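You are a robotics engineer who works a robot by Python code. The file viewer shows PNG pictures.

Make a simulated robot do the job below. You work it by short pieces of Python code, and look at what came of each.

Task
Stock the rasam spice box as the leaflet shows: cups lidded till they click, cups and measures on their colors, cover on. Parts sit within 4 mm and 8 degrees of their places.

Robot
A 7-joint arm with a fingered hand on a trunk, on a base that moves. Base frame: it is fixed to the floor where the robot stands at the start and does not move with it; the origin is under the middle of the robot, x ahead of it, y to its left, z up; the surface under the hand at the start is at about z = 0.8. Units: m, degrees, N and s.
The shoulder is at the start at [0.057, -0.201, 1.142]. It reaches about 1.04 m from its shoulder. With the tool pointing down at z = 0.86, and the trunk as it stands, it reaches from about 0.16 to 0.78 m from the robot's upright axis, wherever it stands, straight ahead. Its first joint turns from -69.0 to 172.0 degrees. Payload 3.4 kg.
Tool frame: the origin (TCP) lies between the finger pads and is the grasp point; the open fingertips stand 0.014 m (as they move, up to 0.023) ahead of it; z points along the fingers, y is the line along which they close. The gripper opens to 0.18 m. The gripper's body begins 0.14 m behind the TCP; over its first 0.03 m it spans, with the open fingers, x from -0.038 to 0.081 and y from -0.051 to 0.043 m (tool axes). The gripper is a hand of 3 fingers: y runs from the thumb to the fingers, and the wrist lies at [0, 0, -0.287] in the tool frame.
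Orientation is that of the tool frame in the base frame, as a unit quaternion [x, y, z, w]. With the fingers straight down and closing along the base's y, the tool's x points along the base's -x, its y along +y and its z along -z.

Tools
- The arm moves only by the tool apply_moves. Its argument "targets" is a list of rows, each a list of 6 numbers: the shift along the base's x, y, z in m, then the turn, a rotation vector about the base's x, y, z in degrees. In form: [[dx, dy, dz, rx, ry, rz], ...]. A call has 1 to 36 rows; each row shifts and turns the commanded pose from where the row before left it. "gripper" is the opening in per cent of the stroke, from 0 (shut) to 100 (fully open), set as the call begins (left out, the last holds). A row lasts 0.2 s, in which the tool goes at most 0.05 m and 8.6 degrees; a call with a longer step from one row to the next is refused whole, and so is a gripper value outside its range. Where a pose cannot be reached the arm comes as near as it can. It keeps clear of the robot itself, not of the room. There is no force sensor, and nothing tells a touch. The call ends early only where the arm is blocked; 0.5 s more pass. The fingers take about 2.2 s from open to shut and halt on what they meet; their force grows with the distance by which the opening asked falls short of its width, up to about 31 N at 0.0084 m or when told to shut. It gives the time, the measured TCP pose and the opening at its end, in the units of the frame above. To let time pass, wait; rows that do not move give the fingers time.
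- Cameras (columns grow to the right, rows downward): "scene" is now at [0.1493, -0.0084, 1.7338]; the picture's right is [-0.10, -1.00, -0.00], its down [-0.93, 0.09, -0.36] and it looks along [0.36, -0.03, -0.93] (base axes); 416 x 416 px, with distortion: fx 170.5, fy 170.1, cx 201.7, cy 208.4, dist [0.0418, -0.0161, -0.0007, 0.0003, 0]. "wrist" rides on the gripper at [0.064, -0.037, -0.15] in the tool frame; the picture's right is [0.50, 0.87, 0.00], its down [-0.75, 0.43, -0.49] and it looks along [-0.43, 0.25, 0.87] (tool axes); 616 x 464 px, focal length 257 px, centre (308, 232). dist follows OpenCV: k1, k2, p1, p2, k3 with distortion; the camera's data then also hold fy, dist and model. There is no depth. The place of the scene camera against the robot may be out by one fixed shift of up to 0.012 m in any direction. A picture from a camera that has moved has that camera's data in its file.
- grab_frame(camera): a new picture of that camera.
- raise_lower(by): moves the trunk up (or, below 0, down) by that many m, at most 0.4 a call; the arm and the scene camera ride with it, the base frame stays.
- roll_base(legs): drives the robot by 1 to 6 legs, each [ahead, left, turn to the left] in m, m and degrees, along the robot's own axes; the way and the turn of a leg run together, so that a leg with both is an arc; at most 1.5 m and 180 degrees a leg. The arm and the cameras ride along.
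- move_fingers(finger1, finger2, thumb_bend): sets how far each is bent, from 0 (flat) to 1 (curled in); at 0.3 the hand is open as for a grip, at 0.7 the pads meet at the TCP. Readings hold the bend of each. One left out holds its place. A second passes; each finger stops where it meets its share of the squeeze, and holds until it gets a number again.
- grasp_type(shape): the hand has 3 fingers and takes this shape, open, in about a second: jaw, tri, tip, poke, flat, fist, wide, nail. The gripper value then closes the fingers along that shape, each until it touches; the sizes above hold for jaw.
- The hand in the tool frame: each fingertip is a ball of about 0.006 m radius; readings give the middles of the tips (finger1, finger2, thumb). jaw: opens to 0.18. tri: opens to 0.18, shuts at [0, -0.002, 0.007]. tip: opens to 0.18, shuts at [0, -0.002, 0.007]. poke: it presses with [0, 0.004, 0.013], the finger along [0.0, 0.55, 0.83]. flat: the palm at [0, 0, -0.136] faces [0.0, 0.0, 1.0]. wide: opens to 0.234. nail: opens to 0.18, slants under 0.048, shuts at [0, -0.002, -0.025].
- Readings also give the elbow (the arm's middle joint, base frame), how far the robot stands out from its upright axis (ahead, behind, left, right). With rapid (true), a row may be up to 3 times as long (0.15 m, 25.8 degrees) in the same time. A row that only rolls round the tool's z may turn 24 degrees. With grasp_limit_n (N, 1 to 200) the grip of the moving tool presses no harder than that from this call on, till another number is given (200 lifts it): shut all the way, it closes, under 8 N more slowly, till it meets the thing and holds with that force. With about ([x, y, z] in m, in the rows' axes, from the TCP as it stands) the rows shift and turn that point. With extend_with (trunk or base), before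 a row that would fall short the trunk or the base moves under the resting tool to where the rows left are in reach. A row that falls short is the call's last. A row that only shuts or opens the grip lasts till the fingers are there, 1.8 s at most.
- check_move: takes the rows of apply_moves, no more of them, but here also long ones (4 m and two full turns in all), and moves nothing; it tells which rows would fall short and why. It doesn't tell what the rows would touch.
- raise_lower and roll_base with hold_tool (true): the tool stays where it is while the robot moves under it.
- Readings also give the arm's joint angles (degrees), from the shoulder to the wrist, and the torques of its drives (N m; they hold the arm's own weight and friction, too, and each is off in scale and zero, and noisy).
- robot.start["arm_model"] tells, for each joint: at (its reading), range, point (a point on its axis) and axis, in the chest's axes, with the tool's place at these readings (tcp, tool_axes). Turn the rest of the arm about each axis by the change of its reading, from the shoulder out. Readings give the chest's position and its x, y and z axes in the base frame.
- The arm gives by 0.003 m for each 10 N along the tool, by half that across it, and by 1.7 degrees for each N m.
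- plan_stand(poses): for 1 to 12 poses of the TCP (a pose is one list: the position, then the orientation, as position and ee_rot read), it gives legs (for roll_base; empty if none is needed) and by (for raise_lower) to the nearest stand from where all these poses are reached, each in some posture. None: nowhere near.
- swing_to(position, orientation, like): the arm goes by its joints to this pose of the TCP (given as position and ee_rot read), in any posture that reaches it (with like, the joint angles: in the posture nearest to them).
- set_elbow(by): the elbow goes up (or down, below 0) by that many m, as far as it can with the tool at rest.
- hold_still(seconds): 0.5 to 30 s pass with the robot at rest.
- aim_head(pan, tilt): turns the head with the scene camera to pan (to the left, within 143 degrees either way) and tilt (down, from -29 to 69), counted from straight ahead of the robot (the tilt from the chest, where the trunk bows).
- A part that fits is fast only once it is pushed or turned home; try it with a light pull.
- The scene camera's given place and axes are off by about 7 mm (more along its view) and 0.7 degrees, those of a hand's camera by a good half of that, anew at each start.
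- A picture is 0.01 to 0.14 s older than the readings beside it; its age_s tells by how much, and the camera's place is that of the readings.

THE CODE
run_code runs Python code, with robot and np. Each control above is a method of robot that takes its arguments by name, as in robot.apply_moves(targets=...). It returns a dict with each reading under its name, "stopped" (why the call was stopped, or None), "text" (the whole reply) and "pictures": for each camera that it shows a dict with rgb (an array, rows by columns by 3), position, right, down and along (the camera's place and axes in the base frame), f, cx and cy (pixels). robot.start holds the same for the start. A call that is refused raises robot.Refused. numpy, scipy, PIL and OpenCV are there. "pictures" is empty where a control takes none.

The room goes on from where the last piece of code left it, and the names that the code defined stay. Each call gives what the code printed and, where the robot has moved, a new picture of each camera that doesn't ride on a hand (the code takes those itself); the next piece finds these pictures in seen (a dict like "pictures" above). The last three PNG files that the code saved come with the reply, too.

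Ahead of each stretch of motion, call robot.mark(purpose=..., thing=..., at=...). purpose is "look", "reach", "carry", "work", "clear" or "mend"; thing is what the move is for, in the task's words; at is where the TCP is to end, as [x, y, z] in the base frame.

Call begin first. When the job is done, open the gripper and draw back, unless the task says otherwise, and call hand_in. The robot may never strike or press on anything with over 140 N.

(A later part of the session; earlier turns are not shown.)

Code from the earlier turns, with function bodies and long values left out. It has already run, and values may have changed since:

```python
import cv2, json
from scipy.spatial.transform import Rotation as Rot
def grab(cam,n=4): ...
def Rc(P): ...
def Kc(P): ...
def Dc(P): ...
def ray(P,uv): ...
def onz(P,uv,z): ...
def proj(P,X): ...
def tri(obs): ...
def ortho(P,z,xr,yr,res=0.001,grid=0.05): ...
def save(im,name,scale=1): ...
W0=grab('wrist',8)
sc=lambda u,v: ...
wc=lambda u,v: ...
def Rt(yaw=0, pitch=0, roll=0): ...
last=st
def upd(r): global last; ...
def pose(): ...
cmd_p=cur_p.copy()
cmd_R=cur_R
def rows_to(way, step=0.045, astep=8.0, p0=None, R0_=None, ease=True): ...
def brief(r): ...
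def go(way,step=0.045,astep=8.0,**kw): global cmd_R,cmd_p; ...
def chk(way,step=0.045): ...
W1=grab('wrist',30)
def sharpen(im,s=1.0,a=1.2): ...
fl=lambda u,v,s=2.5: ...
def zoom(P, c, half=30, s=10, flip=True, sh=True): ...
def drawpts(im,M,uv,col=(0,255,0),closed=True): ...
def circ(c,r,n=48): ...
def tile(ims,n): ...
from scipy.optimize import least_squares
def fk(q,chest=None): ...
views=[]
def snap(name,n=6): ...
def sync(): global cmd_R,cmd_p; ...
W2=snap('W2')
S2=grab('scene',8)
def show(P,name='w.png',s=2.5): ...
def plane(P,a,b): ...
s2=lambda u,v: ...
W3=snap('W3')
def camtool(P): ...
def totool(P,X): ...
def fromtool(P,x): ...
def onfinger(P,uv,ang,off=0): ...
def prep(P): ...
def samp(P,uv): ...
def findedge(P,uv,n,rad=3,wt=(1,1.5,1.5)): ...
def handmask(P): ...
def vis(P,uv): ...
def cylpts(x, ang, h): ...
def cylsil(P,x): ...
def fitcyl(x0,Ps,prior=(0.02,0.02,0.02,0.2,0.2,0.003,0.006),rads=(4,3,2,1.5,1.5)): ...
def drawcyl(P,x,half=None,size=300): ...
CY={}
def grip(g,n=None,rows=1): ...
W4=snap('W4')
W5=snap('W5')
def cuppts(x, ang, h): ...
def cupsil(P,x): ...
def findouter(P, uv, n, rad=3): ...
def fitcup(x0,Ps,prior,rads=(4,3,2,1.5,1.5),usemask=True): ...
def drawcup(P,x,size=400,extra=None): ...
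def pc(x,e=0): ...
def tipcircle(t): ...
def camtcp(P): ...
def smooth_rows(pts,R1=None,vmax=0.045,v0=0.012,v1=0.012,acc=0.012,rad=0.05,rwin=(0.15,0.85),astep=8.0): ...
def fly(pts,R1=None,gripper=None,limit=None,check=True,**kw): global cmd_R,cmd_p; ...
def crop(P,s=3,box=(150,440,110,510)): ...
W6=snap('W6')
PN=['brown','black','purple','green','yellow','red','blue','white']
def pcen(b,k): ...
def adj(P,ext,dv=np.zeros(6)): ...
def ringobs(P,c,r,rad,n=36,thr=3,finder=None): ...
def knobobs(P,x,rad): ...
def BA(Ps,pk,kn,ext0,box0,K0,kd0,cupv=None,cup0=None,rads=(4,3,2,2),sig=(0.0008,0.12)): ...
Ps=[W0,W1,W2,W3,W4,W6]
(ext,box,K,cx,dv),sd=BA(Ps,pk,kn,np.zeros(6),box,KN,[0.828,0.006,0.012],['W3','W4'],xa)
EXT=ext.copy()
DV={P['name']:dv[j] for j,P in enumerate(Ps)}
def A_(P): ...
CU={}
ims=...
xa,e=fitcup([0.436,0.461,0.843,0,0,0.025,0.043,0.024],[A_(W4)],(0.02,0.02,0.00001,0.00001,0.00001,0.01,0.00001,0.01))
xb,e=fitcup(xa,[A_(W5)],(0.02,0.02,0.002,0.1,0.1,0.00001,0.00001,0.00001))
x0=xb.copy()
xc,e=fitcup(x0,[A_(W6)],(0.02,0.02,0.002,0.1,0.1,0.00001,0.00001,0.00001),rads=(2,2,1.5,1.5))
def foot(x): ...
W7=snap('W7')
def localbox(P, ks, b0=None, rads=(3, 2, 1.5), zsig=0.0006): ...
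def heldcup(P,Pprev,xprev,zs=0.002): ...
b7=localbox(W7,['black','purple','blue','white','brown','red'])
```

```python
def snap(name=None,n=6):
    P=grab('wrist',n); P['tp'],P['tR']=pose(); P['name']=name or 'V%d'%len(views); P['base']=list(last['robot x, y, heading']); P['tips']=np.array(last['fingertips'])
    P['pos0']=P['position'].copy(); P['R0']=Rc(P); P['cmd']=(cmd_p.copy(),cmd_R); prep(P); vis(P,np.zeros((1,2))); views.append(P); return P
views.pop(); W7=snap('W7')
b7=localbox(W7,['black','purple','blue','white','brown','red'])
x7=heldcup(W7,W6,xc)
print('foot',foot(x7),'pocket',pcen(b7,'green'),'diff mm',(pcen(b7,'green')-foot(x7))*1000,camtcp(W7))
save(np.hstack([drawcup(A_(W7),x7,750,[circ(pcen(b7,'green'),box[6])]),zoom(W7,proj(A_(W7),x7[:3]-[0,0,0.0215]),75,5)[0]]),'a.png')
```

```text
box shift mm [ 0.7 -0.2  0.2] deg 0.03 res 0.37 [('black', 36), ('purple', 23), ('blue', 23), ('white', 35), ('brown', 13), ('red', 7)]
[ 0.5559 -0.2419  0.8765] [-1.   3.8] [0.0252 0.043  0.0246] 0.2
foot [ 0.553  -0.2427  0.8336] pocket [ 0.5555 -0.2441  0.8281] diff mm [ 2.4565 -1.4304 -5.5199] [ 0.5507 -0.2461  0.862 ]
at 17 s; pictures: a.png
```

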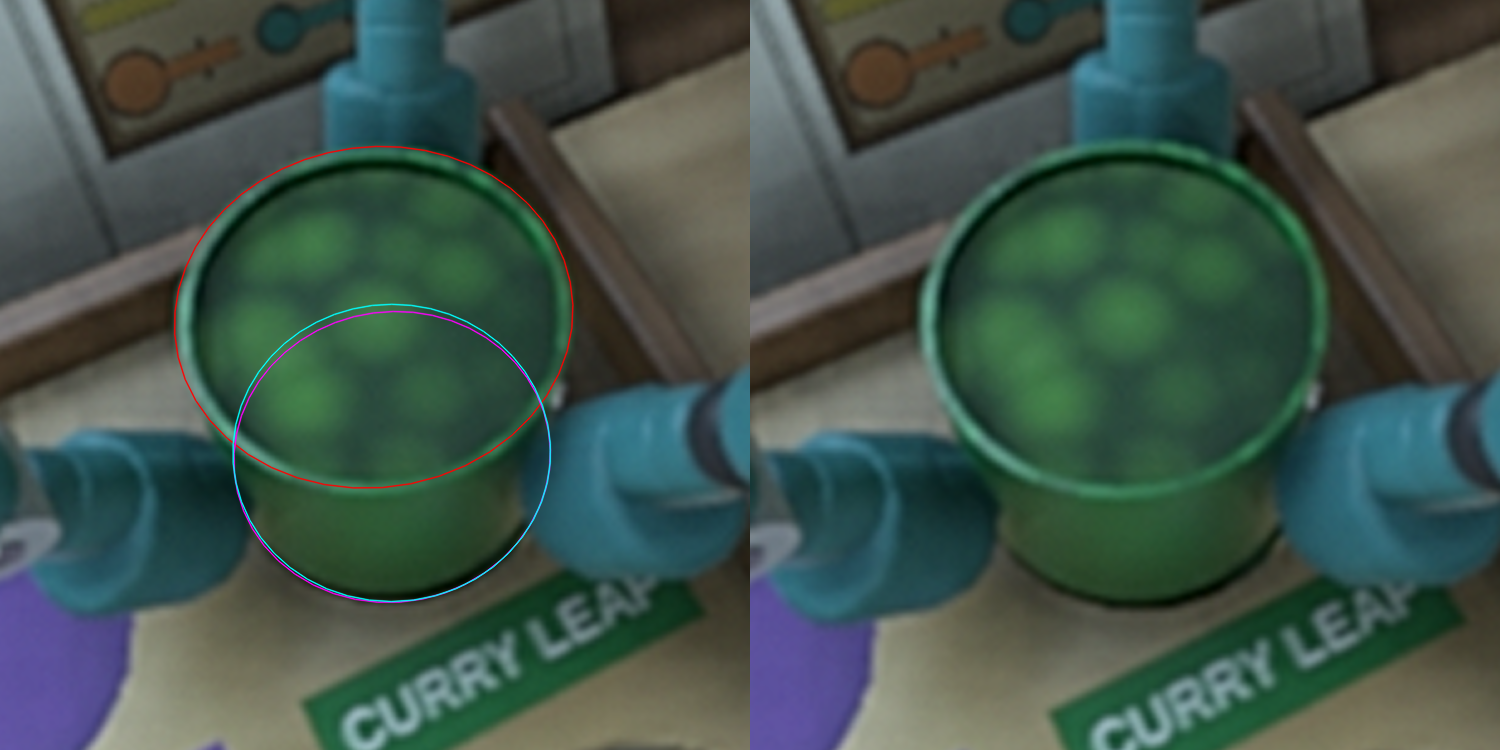

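```python
r=go([(cmd_p+[0.0006,-0.0015,-0.001],None),(cmd_p+[0.0006,-0.0015,-0.0115],None,0.004)])
print(r['fingertips'],r['joint torques'])
W8=snap('W8')
b8=localbox(W8,['black','purple','blue','white','brown','red'])
x8=heldcup(W8,W6,xc)
print('top',x8[:3],'pocket',pcen(b8,'green'),camtcp(W8),W8['tR'].inv().apply(x8[:3]-camtcp(W8)))
save(np.hstack([drawcup(A_(W8),x8,750,[circ(pcen(b8,'green'),box[6])]),zoom(W8,proj(A_(W8),x8[:3]-[0,0,0.0215]),75,5)[0]]),'a.png')
```

```text
t 18.2 p [ 0.5491 -0.248   0.8511] err mm [-0.8  0.2 -0.9] rot err [-0.1 -0.1  0.1] grip 0.0431 q [101.9, 78.3, -95.5, 85.1, 90.6, -89.1, -23.3] base [0.014, 0.3882, -0.1]
[[0.0259, 0.0157, 0.0072], [-0.0267, 0.0159, 0.0073], [-0.0003, -0.0233, 0.0058]] [13.82, -3.29, 9.35, -3.23, -1.26, -0.05, -0.44]
box shift mm [ 0.  -1.6  0.4] deg 0.06 res 0.45 [('black', 36), ('purple', 20), ('blue', 21), ('white', 36), ('brown', 7)]
[ 0.5557 -0.245   0.8642] [-1.   0.8] [0.0252 0.043  0.0246] 0.13
top [ 0.5557 -0.245   0.8642] pocket [ 0.5548 -0.2455  0.8283] [ 0.5511 -0.2493  0.8507] [ 0.0013  0.0061 -0.0135]
at 18 s; pictures: scene, a.png
```

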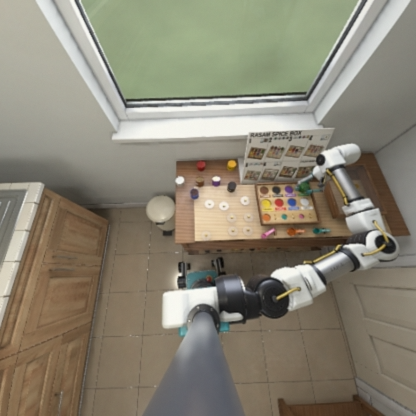

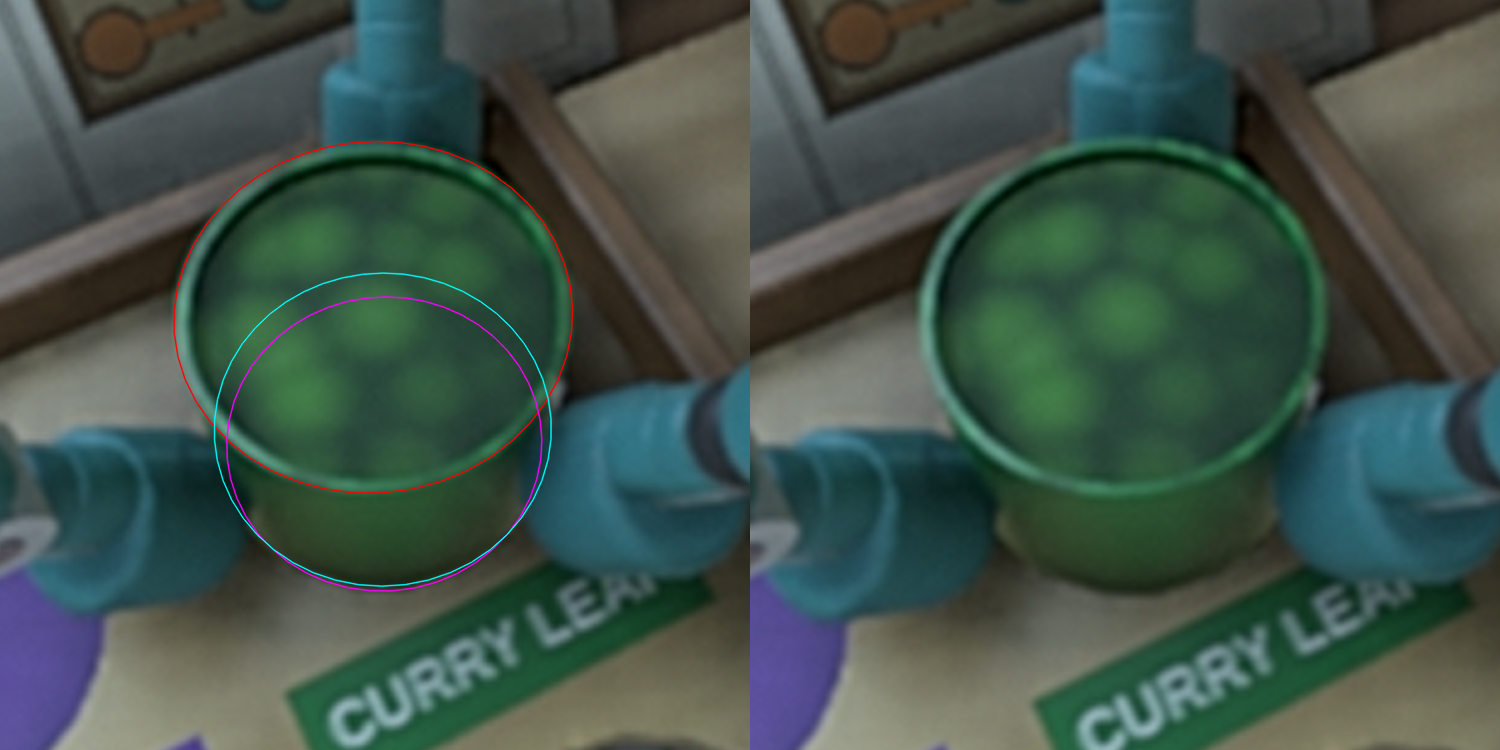

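```python
def tobox(X,b=None):
    b=box if b is None else b; d=np.array(X)-[b[0],b[1],0]; c,s_=np.cos(b[2]),np.sin(b[2]); return np.array([c*d[0]+s_*d[1],-s_*d[0]+c*d[1],d[2]])
def frombox(x,b=None):
    b=box if b is None else b; c,s_=np.cos(b[2]),np.sin(b[2]); return np.array([b[0]+c*x[0]-s_*x[1],b[1]+s_*x[0]+c*x[1],x[2]])
def orthob(P,z,xr,yr,res=0.0003,grid=0.02,b=None):
    b=box if b is None else b
    Q=dict(P); Rz=Rot.from_euler('z',-b[2]).as_matrix(); Q['position']=tobox(P['position'],b)
    for k in('right','down','along'): Q[k]=Rz@P[k]
    Q['rgb']=np.clip(sharpen(P['rgb'])*1.25,0,255).astype(np.uint8)
    return ortho(Q,z,xr,yr,res,grid)
save(orthob(A_(W1),0.828,(-0.09,0.11),(-0.2,0.2)),'a.png')
save(orthob(A_(W6),0.828,(-0.11,0.11),(-0.2,0.2)),'b.png')
print(tobox(tri([(A_(W0),fl(1045,780)),(A_(W1),fl(535,780))])[0]))
# floor depth from the far wall's foot
for P,k in [(W6,'black'),(W6,'purple'),(W2,'yellow'),(W2,'brown'),(W2,'black'),(W8,'black')]:
    Q=A_(P); c=pcen(box if P is not W8 else b8,k); d=c-Q['position']; e=d[:2]/np.linalg.norm(d[:2])
    zs=np.arange(0.004,-0.018,-0.001); uv=proj(Q,np.c_[np.tile(c[:2]+e*0.0253,(len(zs),1)),c[2]+zs])
    v=samp(Q,uv); print(P['name'],k,'L',v[:,0].round(0).astype(int),'\n   b',v[:,2].round(0).astype(int))
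```

```text
[0.0791 0.1536 0.8425]
W6 black L [71 71 65 50 32 18 13 11 10 10  9  8 10 12 12 12 12 14 16 18 20 22] 
   b [10 10 10 10 10 10  9  9  8  8  7  6  4  2 -1 -3 -4 -5 -6 -6 -7 -7]
W6 purple L [65 59 52 42 32 23 16 13 12 12 13 14 16 18 19 20 21 21 22 24 25 27] 
   b [  6   6   6   6   5   5   4   3   1   0  -2  -4  -7 -10 -14 -18 -21 -24 -27 -29 -30 -32]
W2 yellow L [69 67 63 57 48 40 34 30 28 27 28 31 37 44 51 56 59 61 62 64 65 66] 
   b [19 19 19 19 20 20 20 21 21 21 23 26 30 35 41 47 51 54 56 58 59 61]
W2 brown L [62 60 56 50 42 34 26 21 18 17 18 19 21 23 25 26 27 27 28 28 29 29] 
   b [18 17 17 16 15 14 13 12 11 11 10  9  9  9  9  9  9  9  9 10 10 10]
W2 black L [62 61 58 52 44 35 29 25 23 22 21 21 20 19 17 16 14 14 14 15 15 16] 
   b [17 17 16 15 14 13 13 12 11 10  9  8  6  4  2  0 -2 -4 -4 -5 -5 -5]
W8 black L [70 70 67 53 29 14 11 10  9  9  7  7  7  9 10 10 11 14 17 20 22 23] 
   b [ 9  9  9  9  9  9  9  8  8  7  6  5  4  2  0 -3 -5 -6 -7 -7 -7 -7]
at 18 s; pictures: a.png, b.png
```

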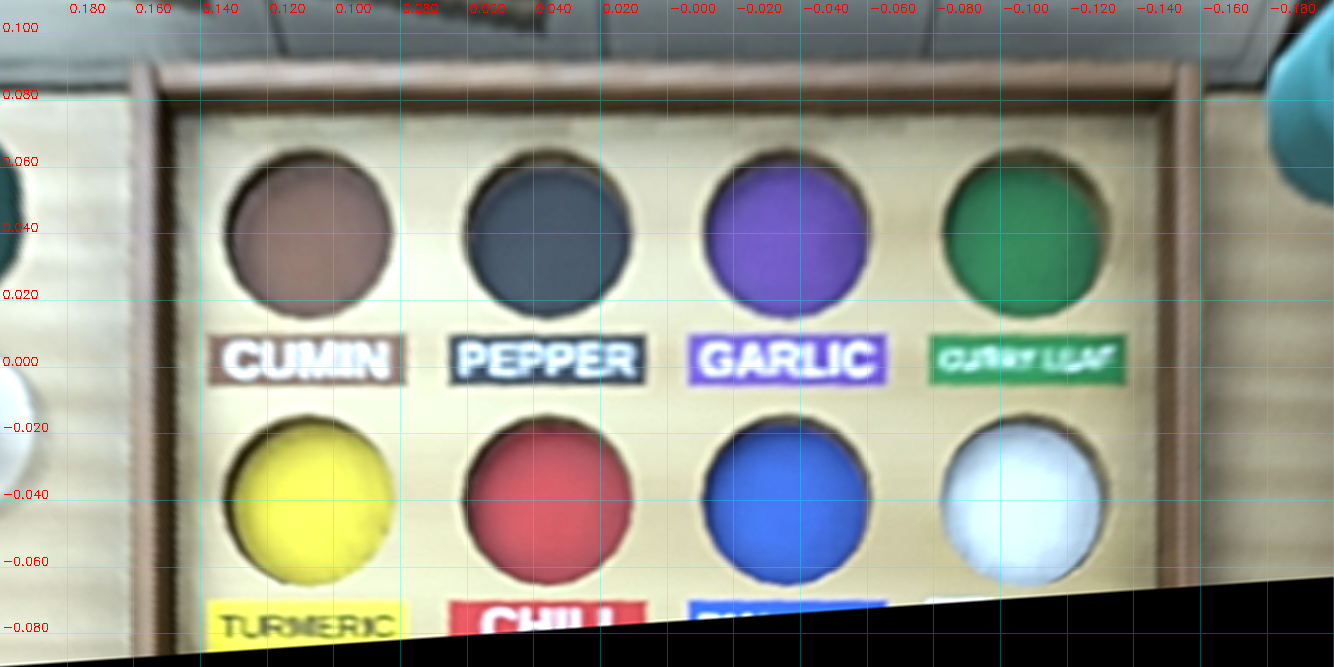

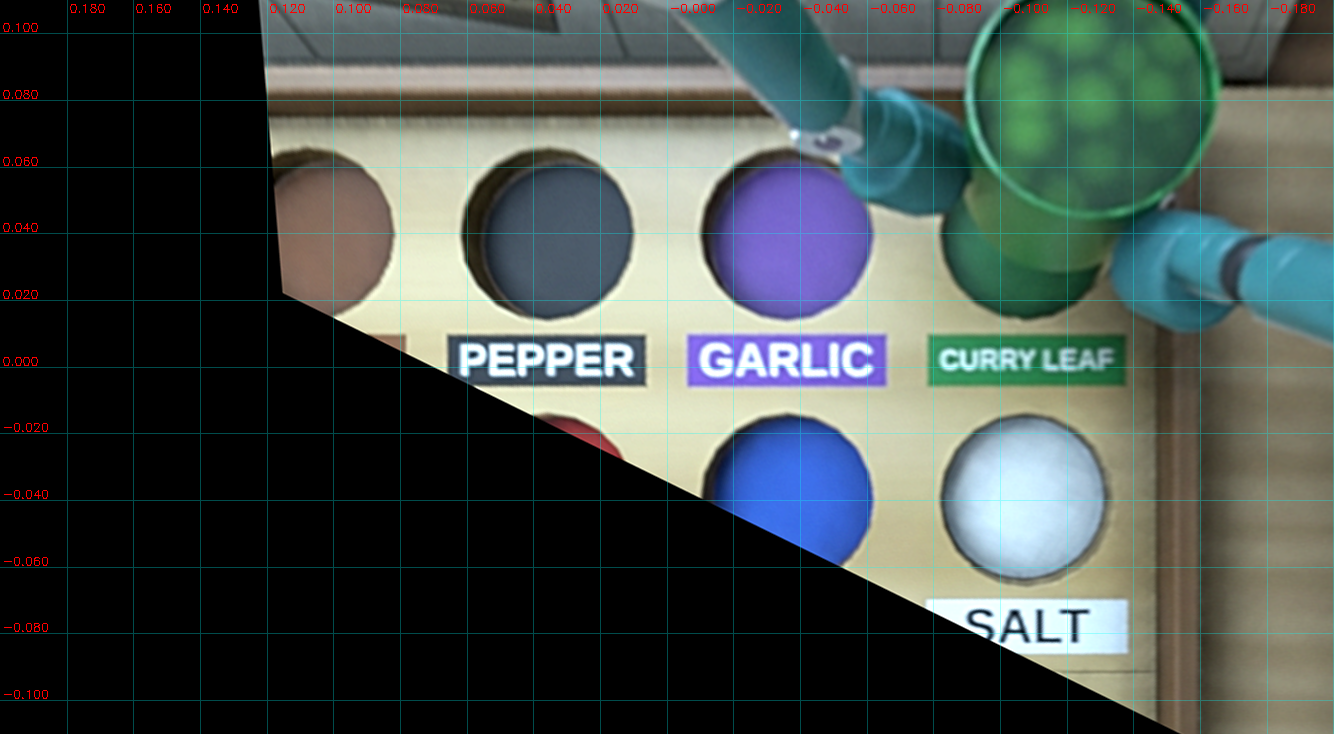

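```python
r=go([(cmd_p+[0,0,-0.0025],None)])
print(r['fingertips'])
robot.mark(purpose='clear',thing='green curry leaf cup',at=(cmd_p+[0,0,0.06]).tolist())
r=grip(32)
W9=snap('W9')
b9=localbox(W9,['black','purple','blue','white','brown','red'])
x9=heldcup(W9,W6,xc)
print('top',x9[:3],'pocket',pcen(b9,'green'),camtcp(W9),W9['tR'].inv().apply(x9[:3]-camtcp(W9)))
save(np.hstack([drawcup(A_(W9),x9,750,[circ(pcen(b9,'green'),box[6])]),zoom(W9,proj(A_(W9),x9[:3]-[0,0,0.0215]),75,5)[0]]),'a.png')
```

```text
t 18.7 p [ 0.5477 -0.2498  0.8511] err mm [-2.2 -1.6  1.6] rot err [-0.1 -0.2  0.1] grip 0.0431 q [101.7, 78.4, -95.6, 85.0, 90.5, -88.9, -23.3] base [0.014, 0.3882, -0.1]
[[0.0259, 0.0157, 0.0072], [-0.0267, 0.0159, 0.0073], [-0.0003, -0.0233, 0.0058]]
t 20.3 p [ 0.5475 -0.2481  0.8488] err mm [-2.4  0.1 -0.7] rot err [-0.1 -0.1  0.1] grip 0.0577 q [101.6, 78.4, -95.7, 85.1, 90.6, -88.8, -23.4] base [0.014, 0.3882, -0.1]
tips [[0.0301, 0.0175, 0.007], [-0.0299, 0.017, 0.0073], [-0.0001, -0.0354, 0.0069]]
box shift mm [ 0.2 -0.5 -0.5] deg -0.06 res 0.38 [('black', 36), ('purple', 20), ('blue', 23), ('white', 36), ('red', 7)]
[ 0.5532 -0.2433  0.8618] [-2.1 -3.9] [0.0252 0.043  0.0246] 0.29
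top [ 0.5532 -0.2433  0.8618] pocket [ 0.5548 -0.2445  0.8275] [ 0.5496 -0.2473  0.8472] [ 0.0016  0.0051 -0.0145]
at 20 s; pictures: scene, a.png
```

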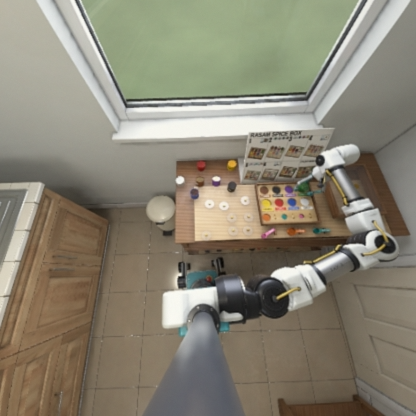

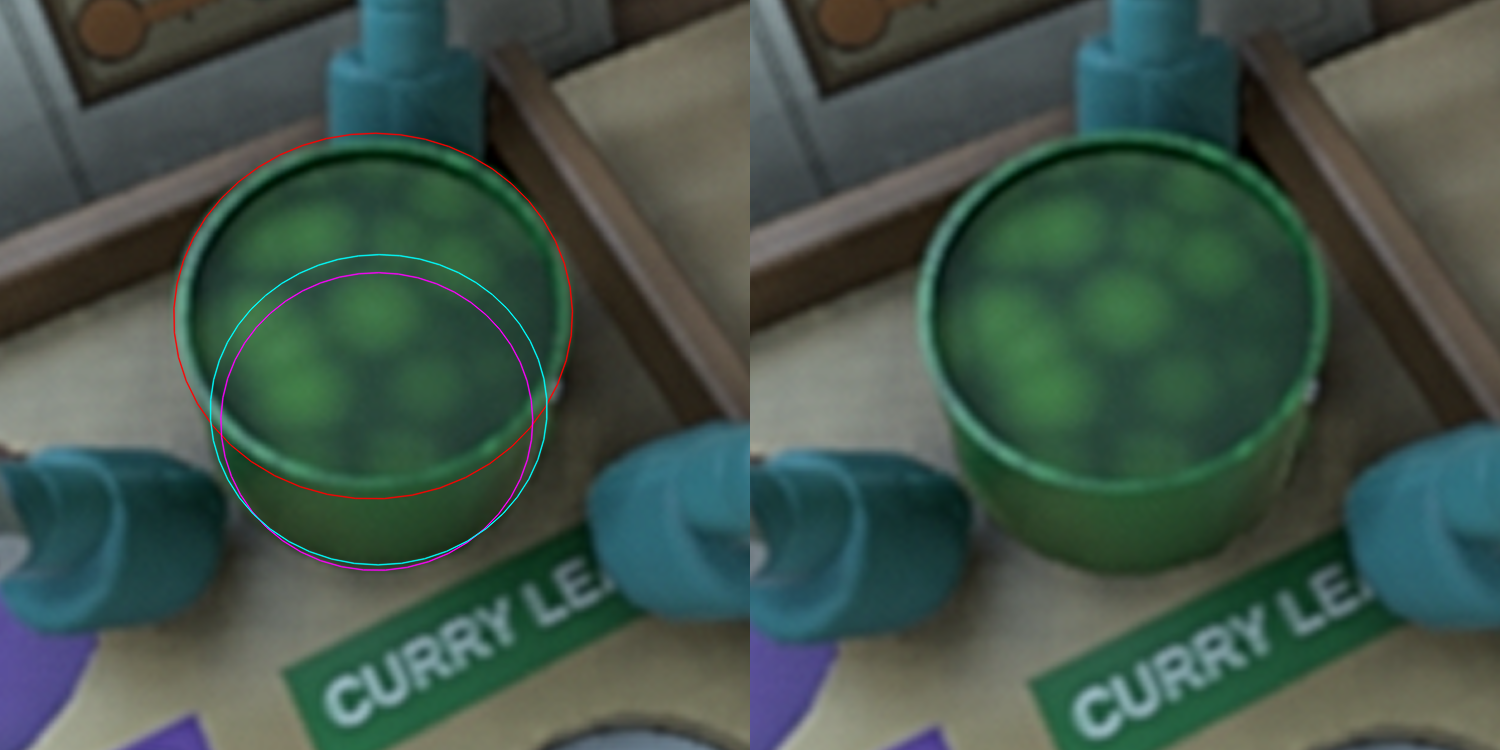

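```python
def tiltR(x,yaw): return Rot.from_rotvec([x[3],x[4],0])*Rt(yaw)
def upv(x): return Rot.from_rotvec([x[3],x[4],0]).as_matrix()[:,2]
r=go([(cmd_p+[0,0,0.012],None),(cmd_p+[0,0,0.034],None)])
xp=CU['purple'].copy(); xp[3:5]=np.radians([1,19])
pre=xp[:3]+upv(xp)*0.045
robot.mark(purpose='reach',thing='purple garlic cup',at=(xp[:3]-upv(xp)*0.004).tolist())
r=fly([(cmd_p[0],cmd_p[1],0.93),(0.56,0.0,0.93),(pre[0]-0.01,pre[1],0.93),pre],tiltR(xp,-78),gripper=44,v0=0.025,rwin=(0.3,0.95))
V=snap(); show(V)
x,e=fitcup(np.r_[CU['purple'][:3],xp[3:5],0.0252,0.043,0.0243],[A_(V),A_(W2),A_(W3),A_(W0)],(0.02,0.02,0.02,.2,.2,0.0002,0.0003,0.0003),rads=(4,3,2,1.5)); pc(x,e)
save(tile([drawcup(A_(P),x,380) for P in (V,W0,W2,W3)],4),'a.png')
```

```text
t 21.4 p [ 0.5499 -0.2485  0.8834] err mm [ 0.  -0.3 -0.1] rot err [-0.1 -0.2  0.1] grip 0.0589 q [103.8, 78.1, -93.2, 84.7, 90.6, -93.3, -23.5] base [0.014, 0.3882, -0.1]
t 25.0 p [0.6838 0.2376 0.8906] err mm [0.5 0.1 0.4] rot err [-0.   0.3 -0.1] grip 0.0792 q [102.1, 21.3, -93.5, 62.4, 108.4, -104.3, 30.8] base [0.014, 0.3881, -0.1]
[0.6667 0.2396 0.8489] [ 0.9 18.8] [0.0257 0.0432 0.0244] 0.3
at 25 s; pictures: scene, w.png, a.png
```

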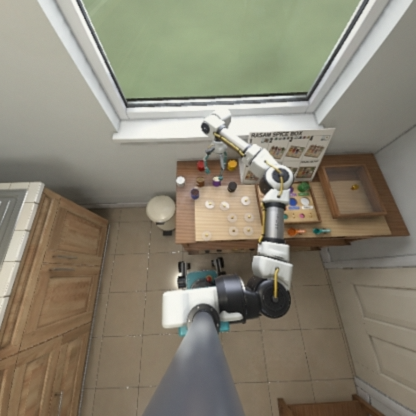

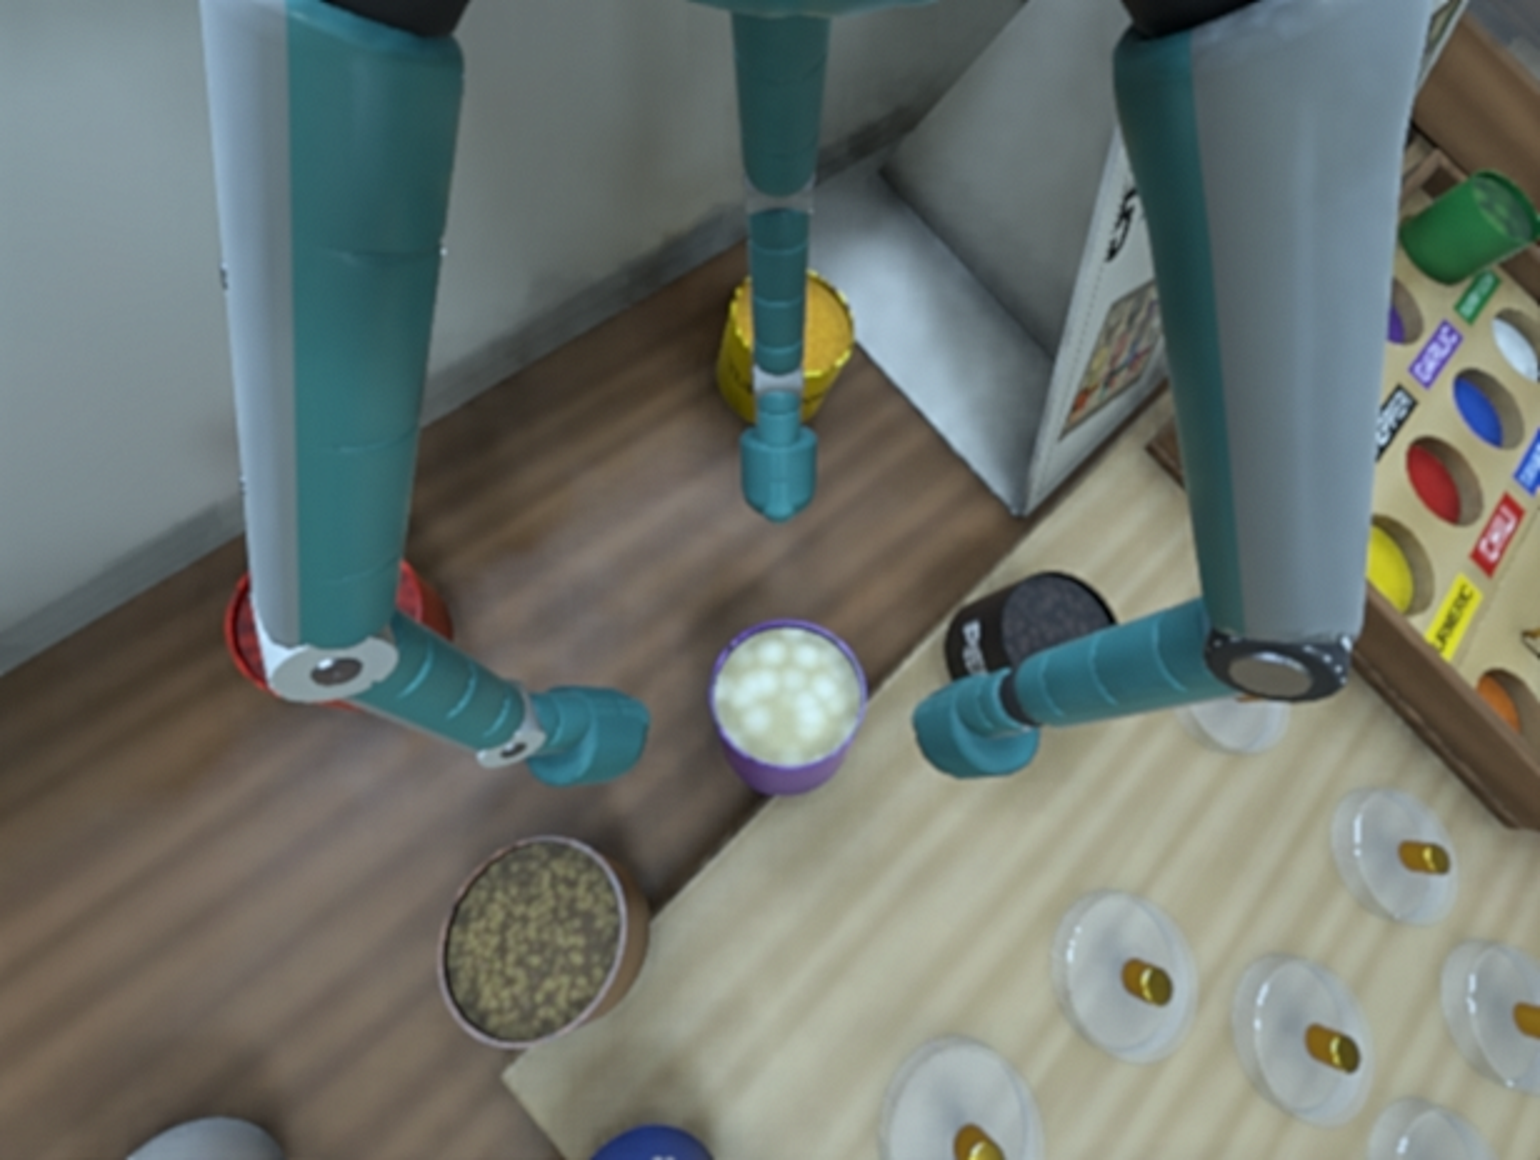

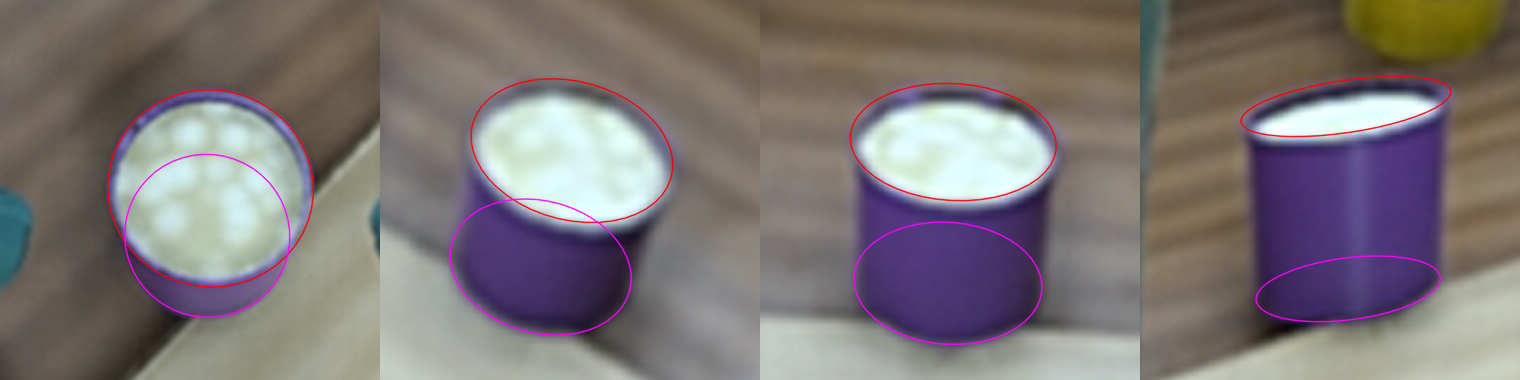

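```python
CU['purple']=x
Vp=V
def take(x,depth=0.003):
    global Vg,xg
    g=x[:3]-upv(x)*depth
    go([(g+upv(x)*0.022,None,0.03),(g,None,0.012)])
    grip(0,12)
    Vg=snap()
    xg,e=fitcup(np.r_[x[:5],0.0252,0.043,0.0244],[A_(Vg)],(0.02,0.02,0.002,0.1,0.1,0.00001,0.00001,0.00001),rads=(6,4,3,2,1.5)); pc(xg,e)
    print('in tool',Vg['tR'].inv().apply(xg[:3]-camtcp(Vg)),'axis in tool',Vg['tR'].inv().apply(upv(xg)),tipcircle(Vg['tips']))
    save(np.hstack([drawcup(A_(Vg),xg,600),zoom(Vg,proj(A_(Vg),xg[:3]-[0,0,0.0215]),100,3)[0]]),'a.png')
take(x)
```

```text
t 26.6 p [0.667  0.2391 0.8466] err mm [ 1.2 -0.5  0.6] rot err [ 0.1  0.3 -0.1] grip 0.0792 q [98.6, 24.3, -93.9, 68.9, 106.6, -100.3, 33.6] base [0.014, 0.3882, -0.1]
t 28.6 p [0.667  0.2391 0.8466] err mm [ 1.2 -0.5  0.6] rot err [ 0.1  0.3 -0.1] grip 0.0446 q [98.6, 24.3, -93.9, 68.9, 106.6, -100.3, 33.6] base [0.014, 0.3882, -0.1]
tips [[0.0242, 0.015, 0.0079], [-0.025, 0.0149, 0.0068], [-0.0003, -0.0277, 0.0067]]
[0.6689 0.2399 0.8506] [-0.1 18.1] [0.0252 0.043  0.0244] 0.14
in tool [ 0.0017  0.0011 -0.0051] axis in tool [ 0.0245 -0.0147 -0.9996] (array([-0.0004,  0.0007]), np.float64(0.028419558806370745))
at 29 s; pictures: scene, a.png
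```

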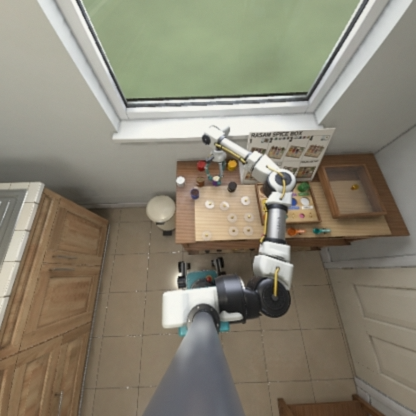

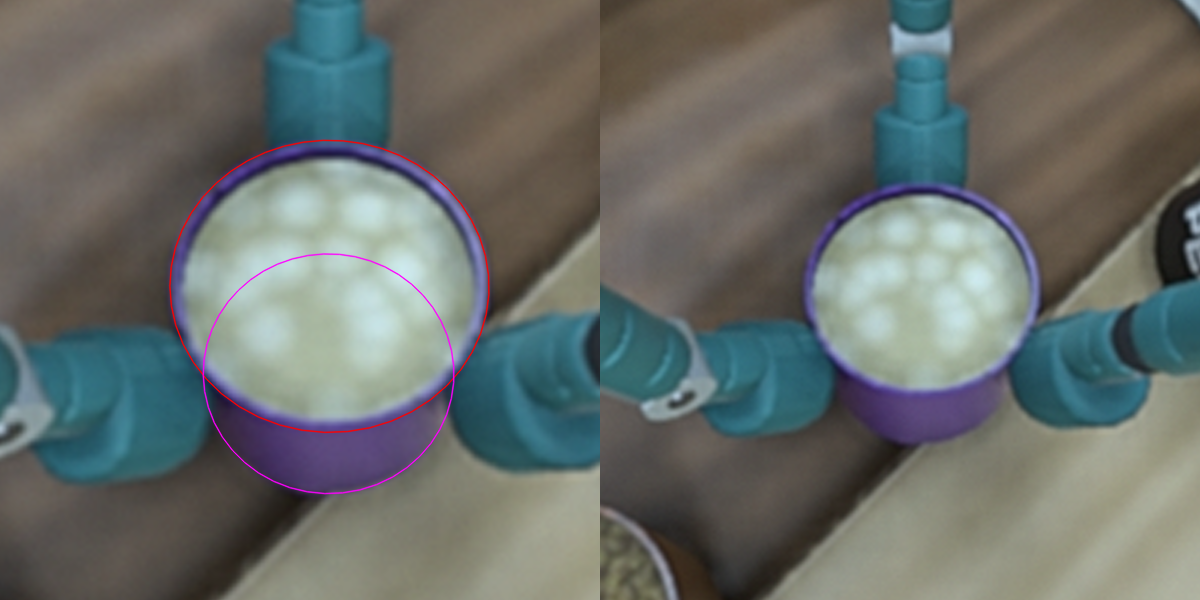

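```python
FLOOR=0.8185
def over(k,yaw,via,hz=0.012):
    # carry held cup to hover over pocket k
    ft=Vg['tR'].inv().apply(foot(xg)-camtcp(Vg)); R=Rt(yaw)
    tgt=pcen(box,k)+[0,0,hz]-R.apply(ft)-np.array([0.0007,0.0003,-0.0018])
    robot.mark(purpose='carry',thing=k+' cup',at=(tgt-[0,0,hz+0.0095]).tolist())
    r=fly(via+[(tgt[0],tgt[1],0.93),tgt],R,rwin=(0.1,0.6),v1=0.008)
    print(r['fingertips'])
def align(k,ks):
    global Vh,xh,bh,dlt
    Vh=snap(); bh=localbox(Vh,ks); xh=heldcup(Vh,Vg,xg)
    print('in tool',Vh['tR'].inv().apply(xh[:3]-camtcp(Vh)),tipcircle(Vh['tips']),'cam-cmd',(camtcp(Vh)-cmd_p)*1000)
    dlt=pcen(bh,k)-foot(xh); print('pocket-foot mm',dlt*1000,'pocket-top',(pcen(bh,k)-xh[:3])*1000)
    save(np.hstack([drawcup(A_(Vh),xh,750,[circ(pcen(bh,k),box[6])]),zoom(Vh,proj(A_(Vh),xh[:3]-[0,0,0.0215]),125,3)[0]]),'a.png')
over('purple',-78,[(0.664,0.24,0.93),(0.575,0.06,0.93)])
align('purple',['brown','black','yellow','red','blue','white'])
```

```text
t 32.8 p [ 0.5561 -0.1738  0.8772] err mm [-0.9 -0.1 -2.4] rot err [-0.2  0.3  0. ] grip 0.0447 q [103.9, 77.4, -94.7, 95.5, 91.3, -92.3, 6.2] base [0.014, 0.3882, -0.1]
[[0.0238, 0.014, 0.0071], [-0.0241, 0.0152, 0.0064], [-0.0003, -0.0277, 0.0067]]
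box shift mm [ 3.3 -1.3  1. ] deg 0.67 res 0.27 [('brown', 27), ('black', 36), ('red', 23), ('blue', 35), ('white', 14)]
[ 0.5567 -0.1709  0.8838] [ 0.6 -3.5] [0.0252 0.043  0.0244] 0.3
in tool [ 0.0027 -0.     -0.0063] (array([-0.0005,  0.0002]), np.float64(0.02793622515459035)) cam-cmd [ 0.1707  0.0699 -2.0934]
pocket-foot mm [  3.7749  -2.7009 -11.9534] pocket-top [  6.4303  -2.2412 -54.8688]
Traceback (most recent call last):
  File "code29", line 17, in <module>
    align('purple',['brown','black','yellow','red','blue','white'])
    ~~~~~^^^^^^^^^^^^^^^^^^^^^^^^^^^^^^^^^^^^^^^^^^^^^^^^^^^^^^^^^^
  File "code29", line 15, in align
    save(np.hstack([drawcup(A_(Vh),xh,750,[circ(pcen(bh,k),box[6])]),zoom(Vh,proj(A_(Vh),xh[:3]-[0,0,0.0215]),125,3)[0]]),'a.png')
         ~~~~~~~~~^^^^^^^^^^^^^^^^^^^^^^^^^^^^^^^^^^^^^^^^^^^^^^^^^^^^^^^^^^^^^^^^^^^^^^^^^^^^^^^^^^^^^^^^^^^^^^^^^^^^^^^
ValueError: all the input array dimensions except for the concatenation axis must match exactly, but along dimension 0, the array at index 0 has size 749 and the array at index 1 has size 750
at 33 s; pictures: scene
```

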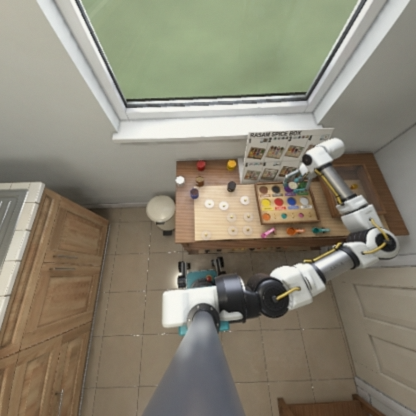

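```python
def showalign(k):
    save(tile([drawcup(A_(Vh),xh,750,[circ(pcen(bh,k),box[6])]),zoom(Vh,proj(A_(Vh),xh[:3]-[0,0,0.0215]),75,5)[0]],2),'a.png')
def align(k,ks,new=True):
    global Vh,xh,bh,dlt
    if new: Vh=snap()
    bh=localbox(Vh,ks); xh=heldcup(Vh,Vg,xg)
    print('in tool',Vh['tR'].inv().apply(xh[:3]-camtcp(Vh)),tipcircle(Vh['tips']),'cam-cmd',(camtcp(Vh)-cmd_p)*1000)
    dlt=pcen(bh,k)-foot(xh); print('pocket-foot mm',dlt*1000,'pocket-top',(pcen(bh,k)-xh[:3])*1000)
    showalign(k)
showalign('purple')
im=sharpen(Vh['rgb']); im=cv2.resize(im,None,fx=2.5,fy=2.5,interpolation=cv2.INTER_CUBIC)
for k in PN:
    uv=(proj(A_(Vh),circ(pcen(bh,k),box[6]))+.5)*2.5-.5; cv2.polylines(im,[(uv*16).astype(np.int32)],True,(0,255,255),1,cv2.LINE_AA,4)
save(np.ascontiguousarray(im[::-1,::-1]),'w.png')
```

```text
at 33 s; pictures: a.png, w.png
```

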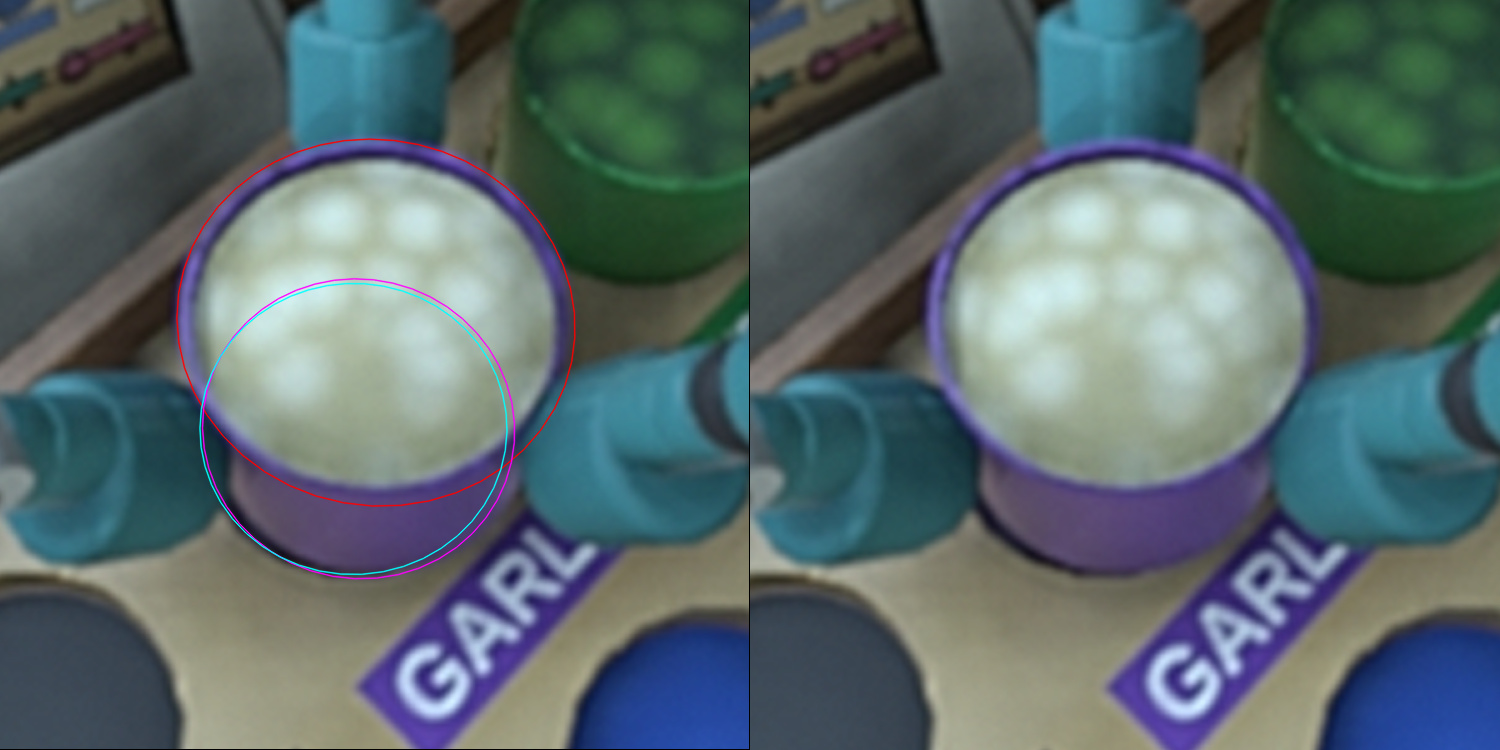

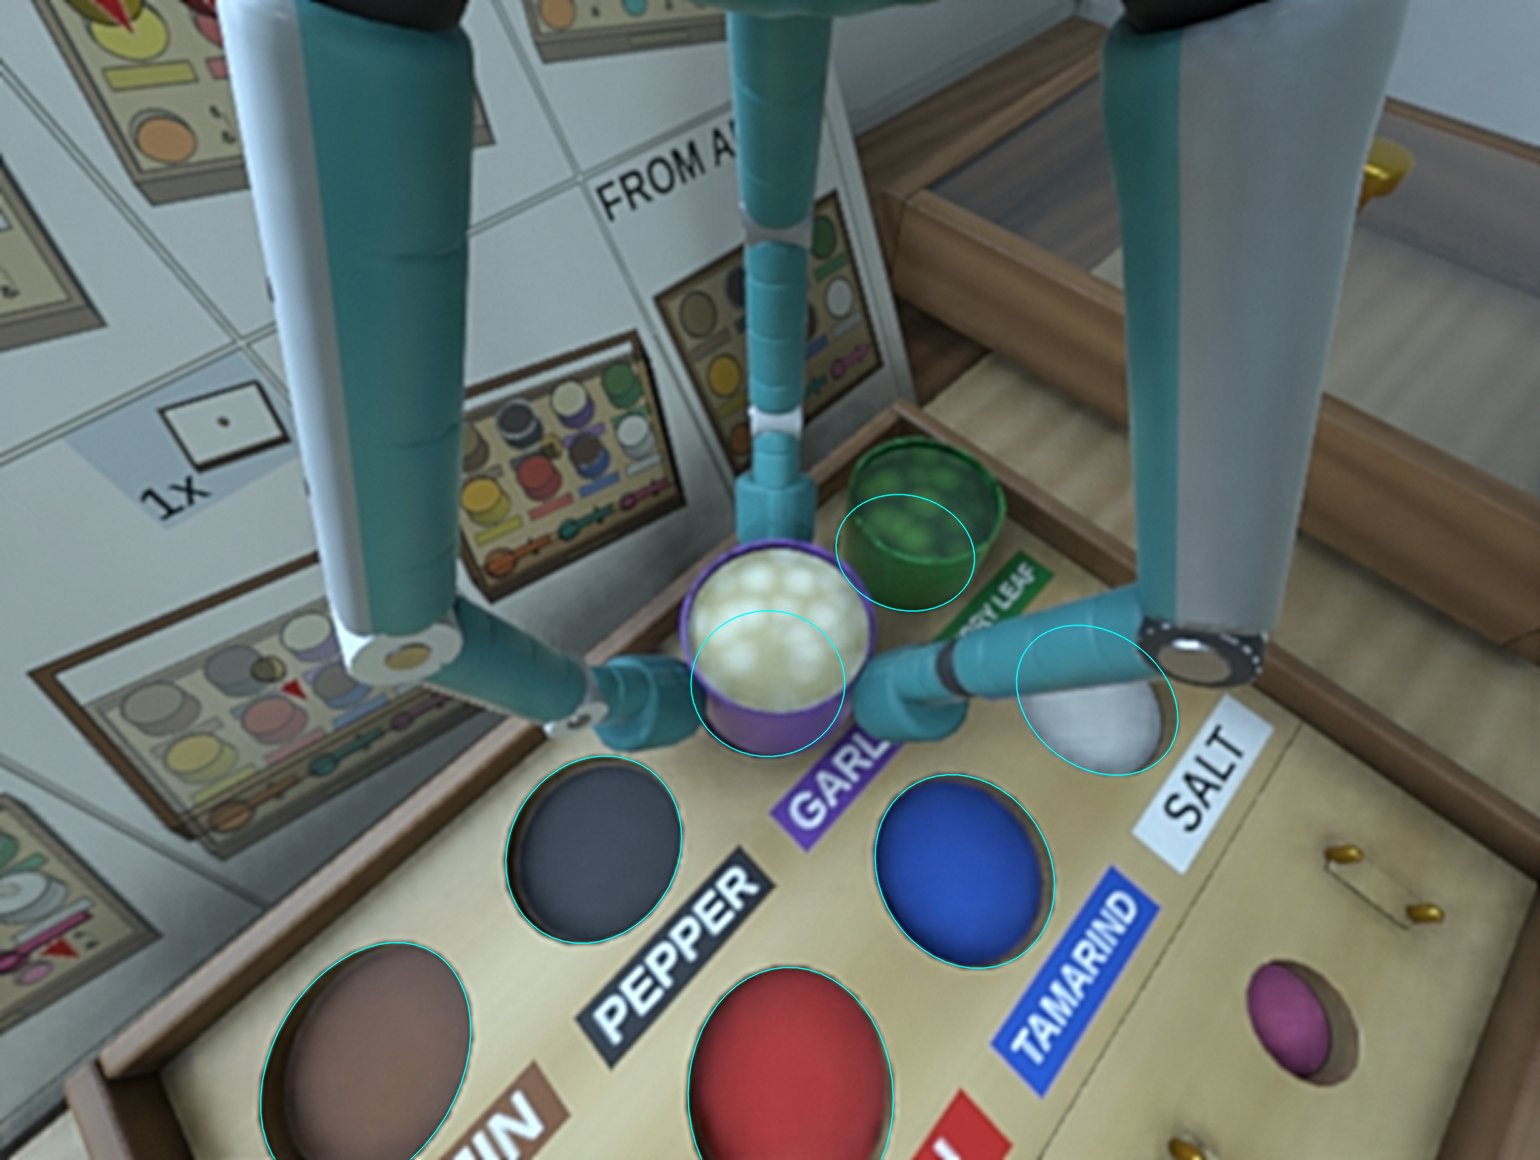

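```python
def heldcup(P,Pprev,xprev,zs=None):
    # rigid transfer, then small lateral shift from matching the cup's top face between the two pictures
    Qa,Qb=A_(Pprev),A_(P); Ra,Rb=Rc(Qa),Rc(Qb); Rr=Rb@Ra.T
    x=xprev.copy(); x[:3]=Rr@(xprev[:3]-Qa['position'])+Qb['position']
    up=Rr@upv(xprev); x[3:5]=[-np.arcsin(up[1]),np.arcsin(up[0])]
    a=np.linspace(0,2*np.pi,40); xs=xprev.copy(); xs[5]*=0.80
    m=np.zeros((464,616),np.uint8); cv2.fillConvexPoly(m,proj(Qa,cuppts(xs,a,0*a)).round().astype(np.int32),1)
    # rim edge offsets, measured the same way in both pictures
    A,H,uv,n=cupsil(Qa,xprev); k=H==0
    A=np.linspace(0,2*np.pi,60,endpoint=False); uv=proj(Qa,cuppts(xprev,A,0*A)); t=proj(Qa,cuppts(xprev,A+.01,0*A))-uv; t/=np.linalg.norm(t,axis=1,keepdims=True); n=np.c_[t[:,1],-t[:,0]]; n*=np.sign(((uv-uv.mean(0))*n).sum(1))[:,None]
    ts=np.arange(-7,-0.4,0.5); pts=uv[:,None,:]+ts[None,:,None]*n[:,None,:]
    yy,xx=np.nonzero(m); pts=np.r_[pts.reshape(-1,2),np.c_[xx,yy]]
    nz=lambda v:(v-v.mean(0))
    va=nz(samp(Qa,pts)); best=[]
    def cost(d):
        vb=nz(samp(Qb,pts+d)); return -(va*vb).sum()/np.sqrt((va**2).sum()*(vb**2).sum())
    g=[(cost(np.array([i,j])),i,j) for i in np.arange(-5,5.1,1) for j in np.arange(-5,5.1,1)]; _,i,j=min(g)
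    from scipy.optimize import minimize
    o=minimize(cost,[i,j],method='Nelder-Mead',options={'xatol':0.02,'initial_simplex':[[i,j],[i+.5,j],[i,j+.5]]})
    uv0=proj(Qb,x[:3]); X=onz(Qb,uv0+o.x,x[2]); print('in-hand shift px',o.x.round(2),'ncc',round(-o.fun,3),'mm',((X-x[:3])*1000).round(1)); x[:3]=X; pc(x); return x
align('purple',['brown','black','yellow','red','blue','white'],new=False)
Sn=grab('scene',12)
def shift(Pa,Pb,z,xr,yr):
    a=cv2.cvtColor(ortho(Pa,z,xr,yr,0.001,0),cv2.COLOR_RGB2GRAY).astype(np.float32); b=cv2.cvtColor(ortho(Pb,z,xr,yr,0.001,0),cv2.COLOR_RGB2GRAY).astype(np.float32)
    w=np.eye(2,3,dtype=np.float32); cc,w=cv2.findTransformECC(a,b,w,cv2.MOTION_TRANSLATION,(3,100,1e-5),None,5); return 'dx %.1f dy %.1f mm cc %.2f'%(-w[1,2],-w[0,2],cc)
print('box front left',shift(S2,Sn,0.83,(0.37,0.51),(-0.12,0.04)),'| lids',shift(S2,Sn,0.82,(0.30,0.47),(0.06,0.24)),'| measures',shift(S2,Sn,0.82,(0.29,0.36),(-0.15,0.06)))
```

```text
box shift mm [ 3.3 -1.3  1. ] deg 0.67 res 0.27 [('brown', 27), ('black', 36), ('red', 23), ('blue', 35), ('white', 14)]
in-hand shift px [ 0.76 -0.23] ncc 0.937 mm [0.3 0.4 0. ]
[ 0.558  -0.1714  0.8826] [-1.4 -0.8] [0.0252 0.043  0.0244] 0
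in tool [ 0.002   0.0012 -0.0051] (array([-0.0005,  0.0002]), np.float64(0.02793622515459035)) cam-cmd [ 0.1707  0.0699 -2.0934]
pocket-foot mm [  4.49    -0.7341 -10.6741] pocket-top [  5.0624  -1.8041 -53.657 ]
box front left dx 2.6 dy -1.6 mm cc 0.98 | lids dx 0.0 dy 0.7 mm cc 0.99 | measures dx -0.0 dy 0.4 mm cc 0.98
at 33 s; pictures: a.png
```

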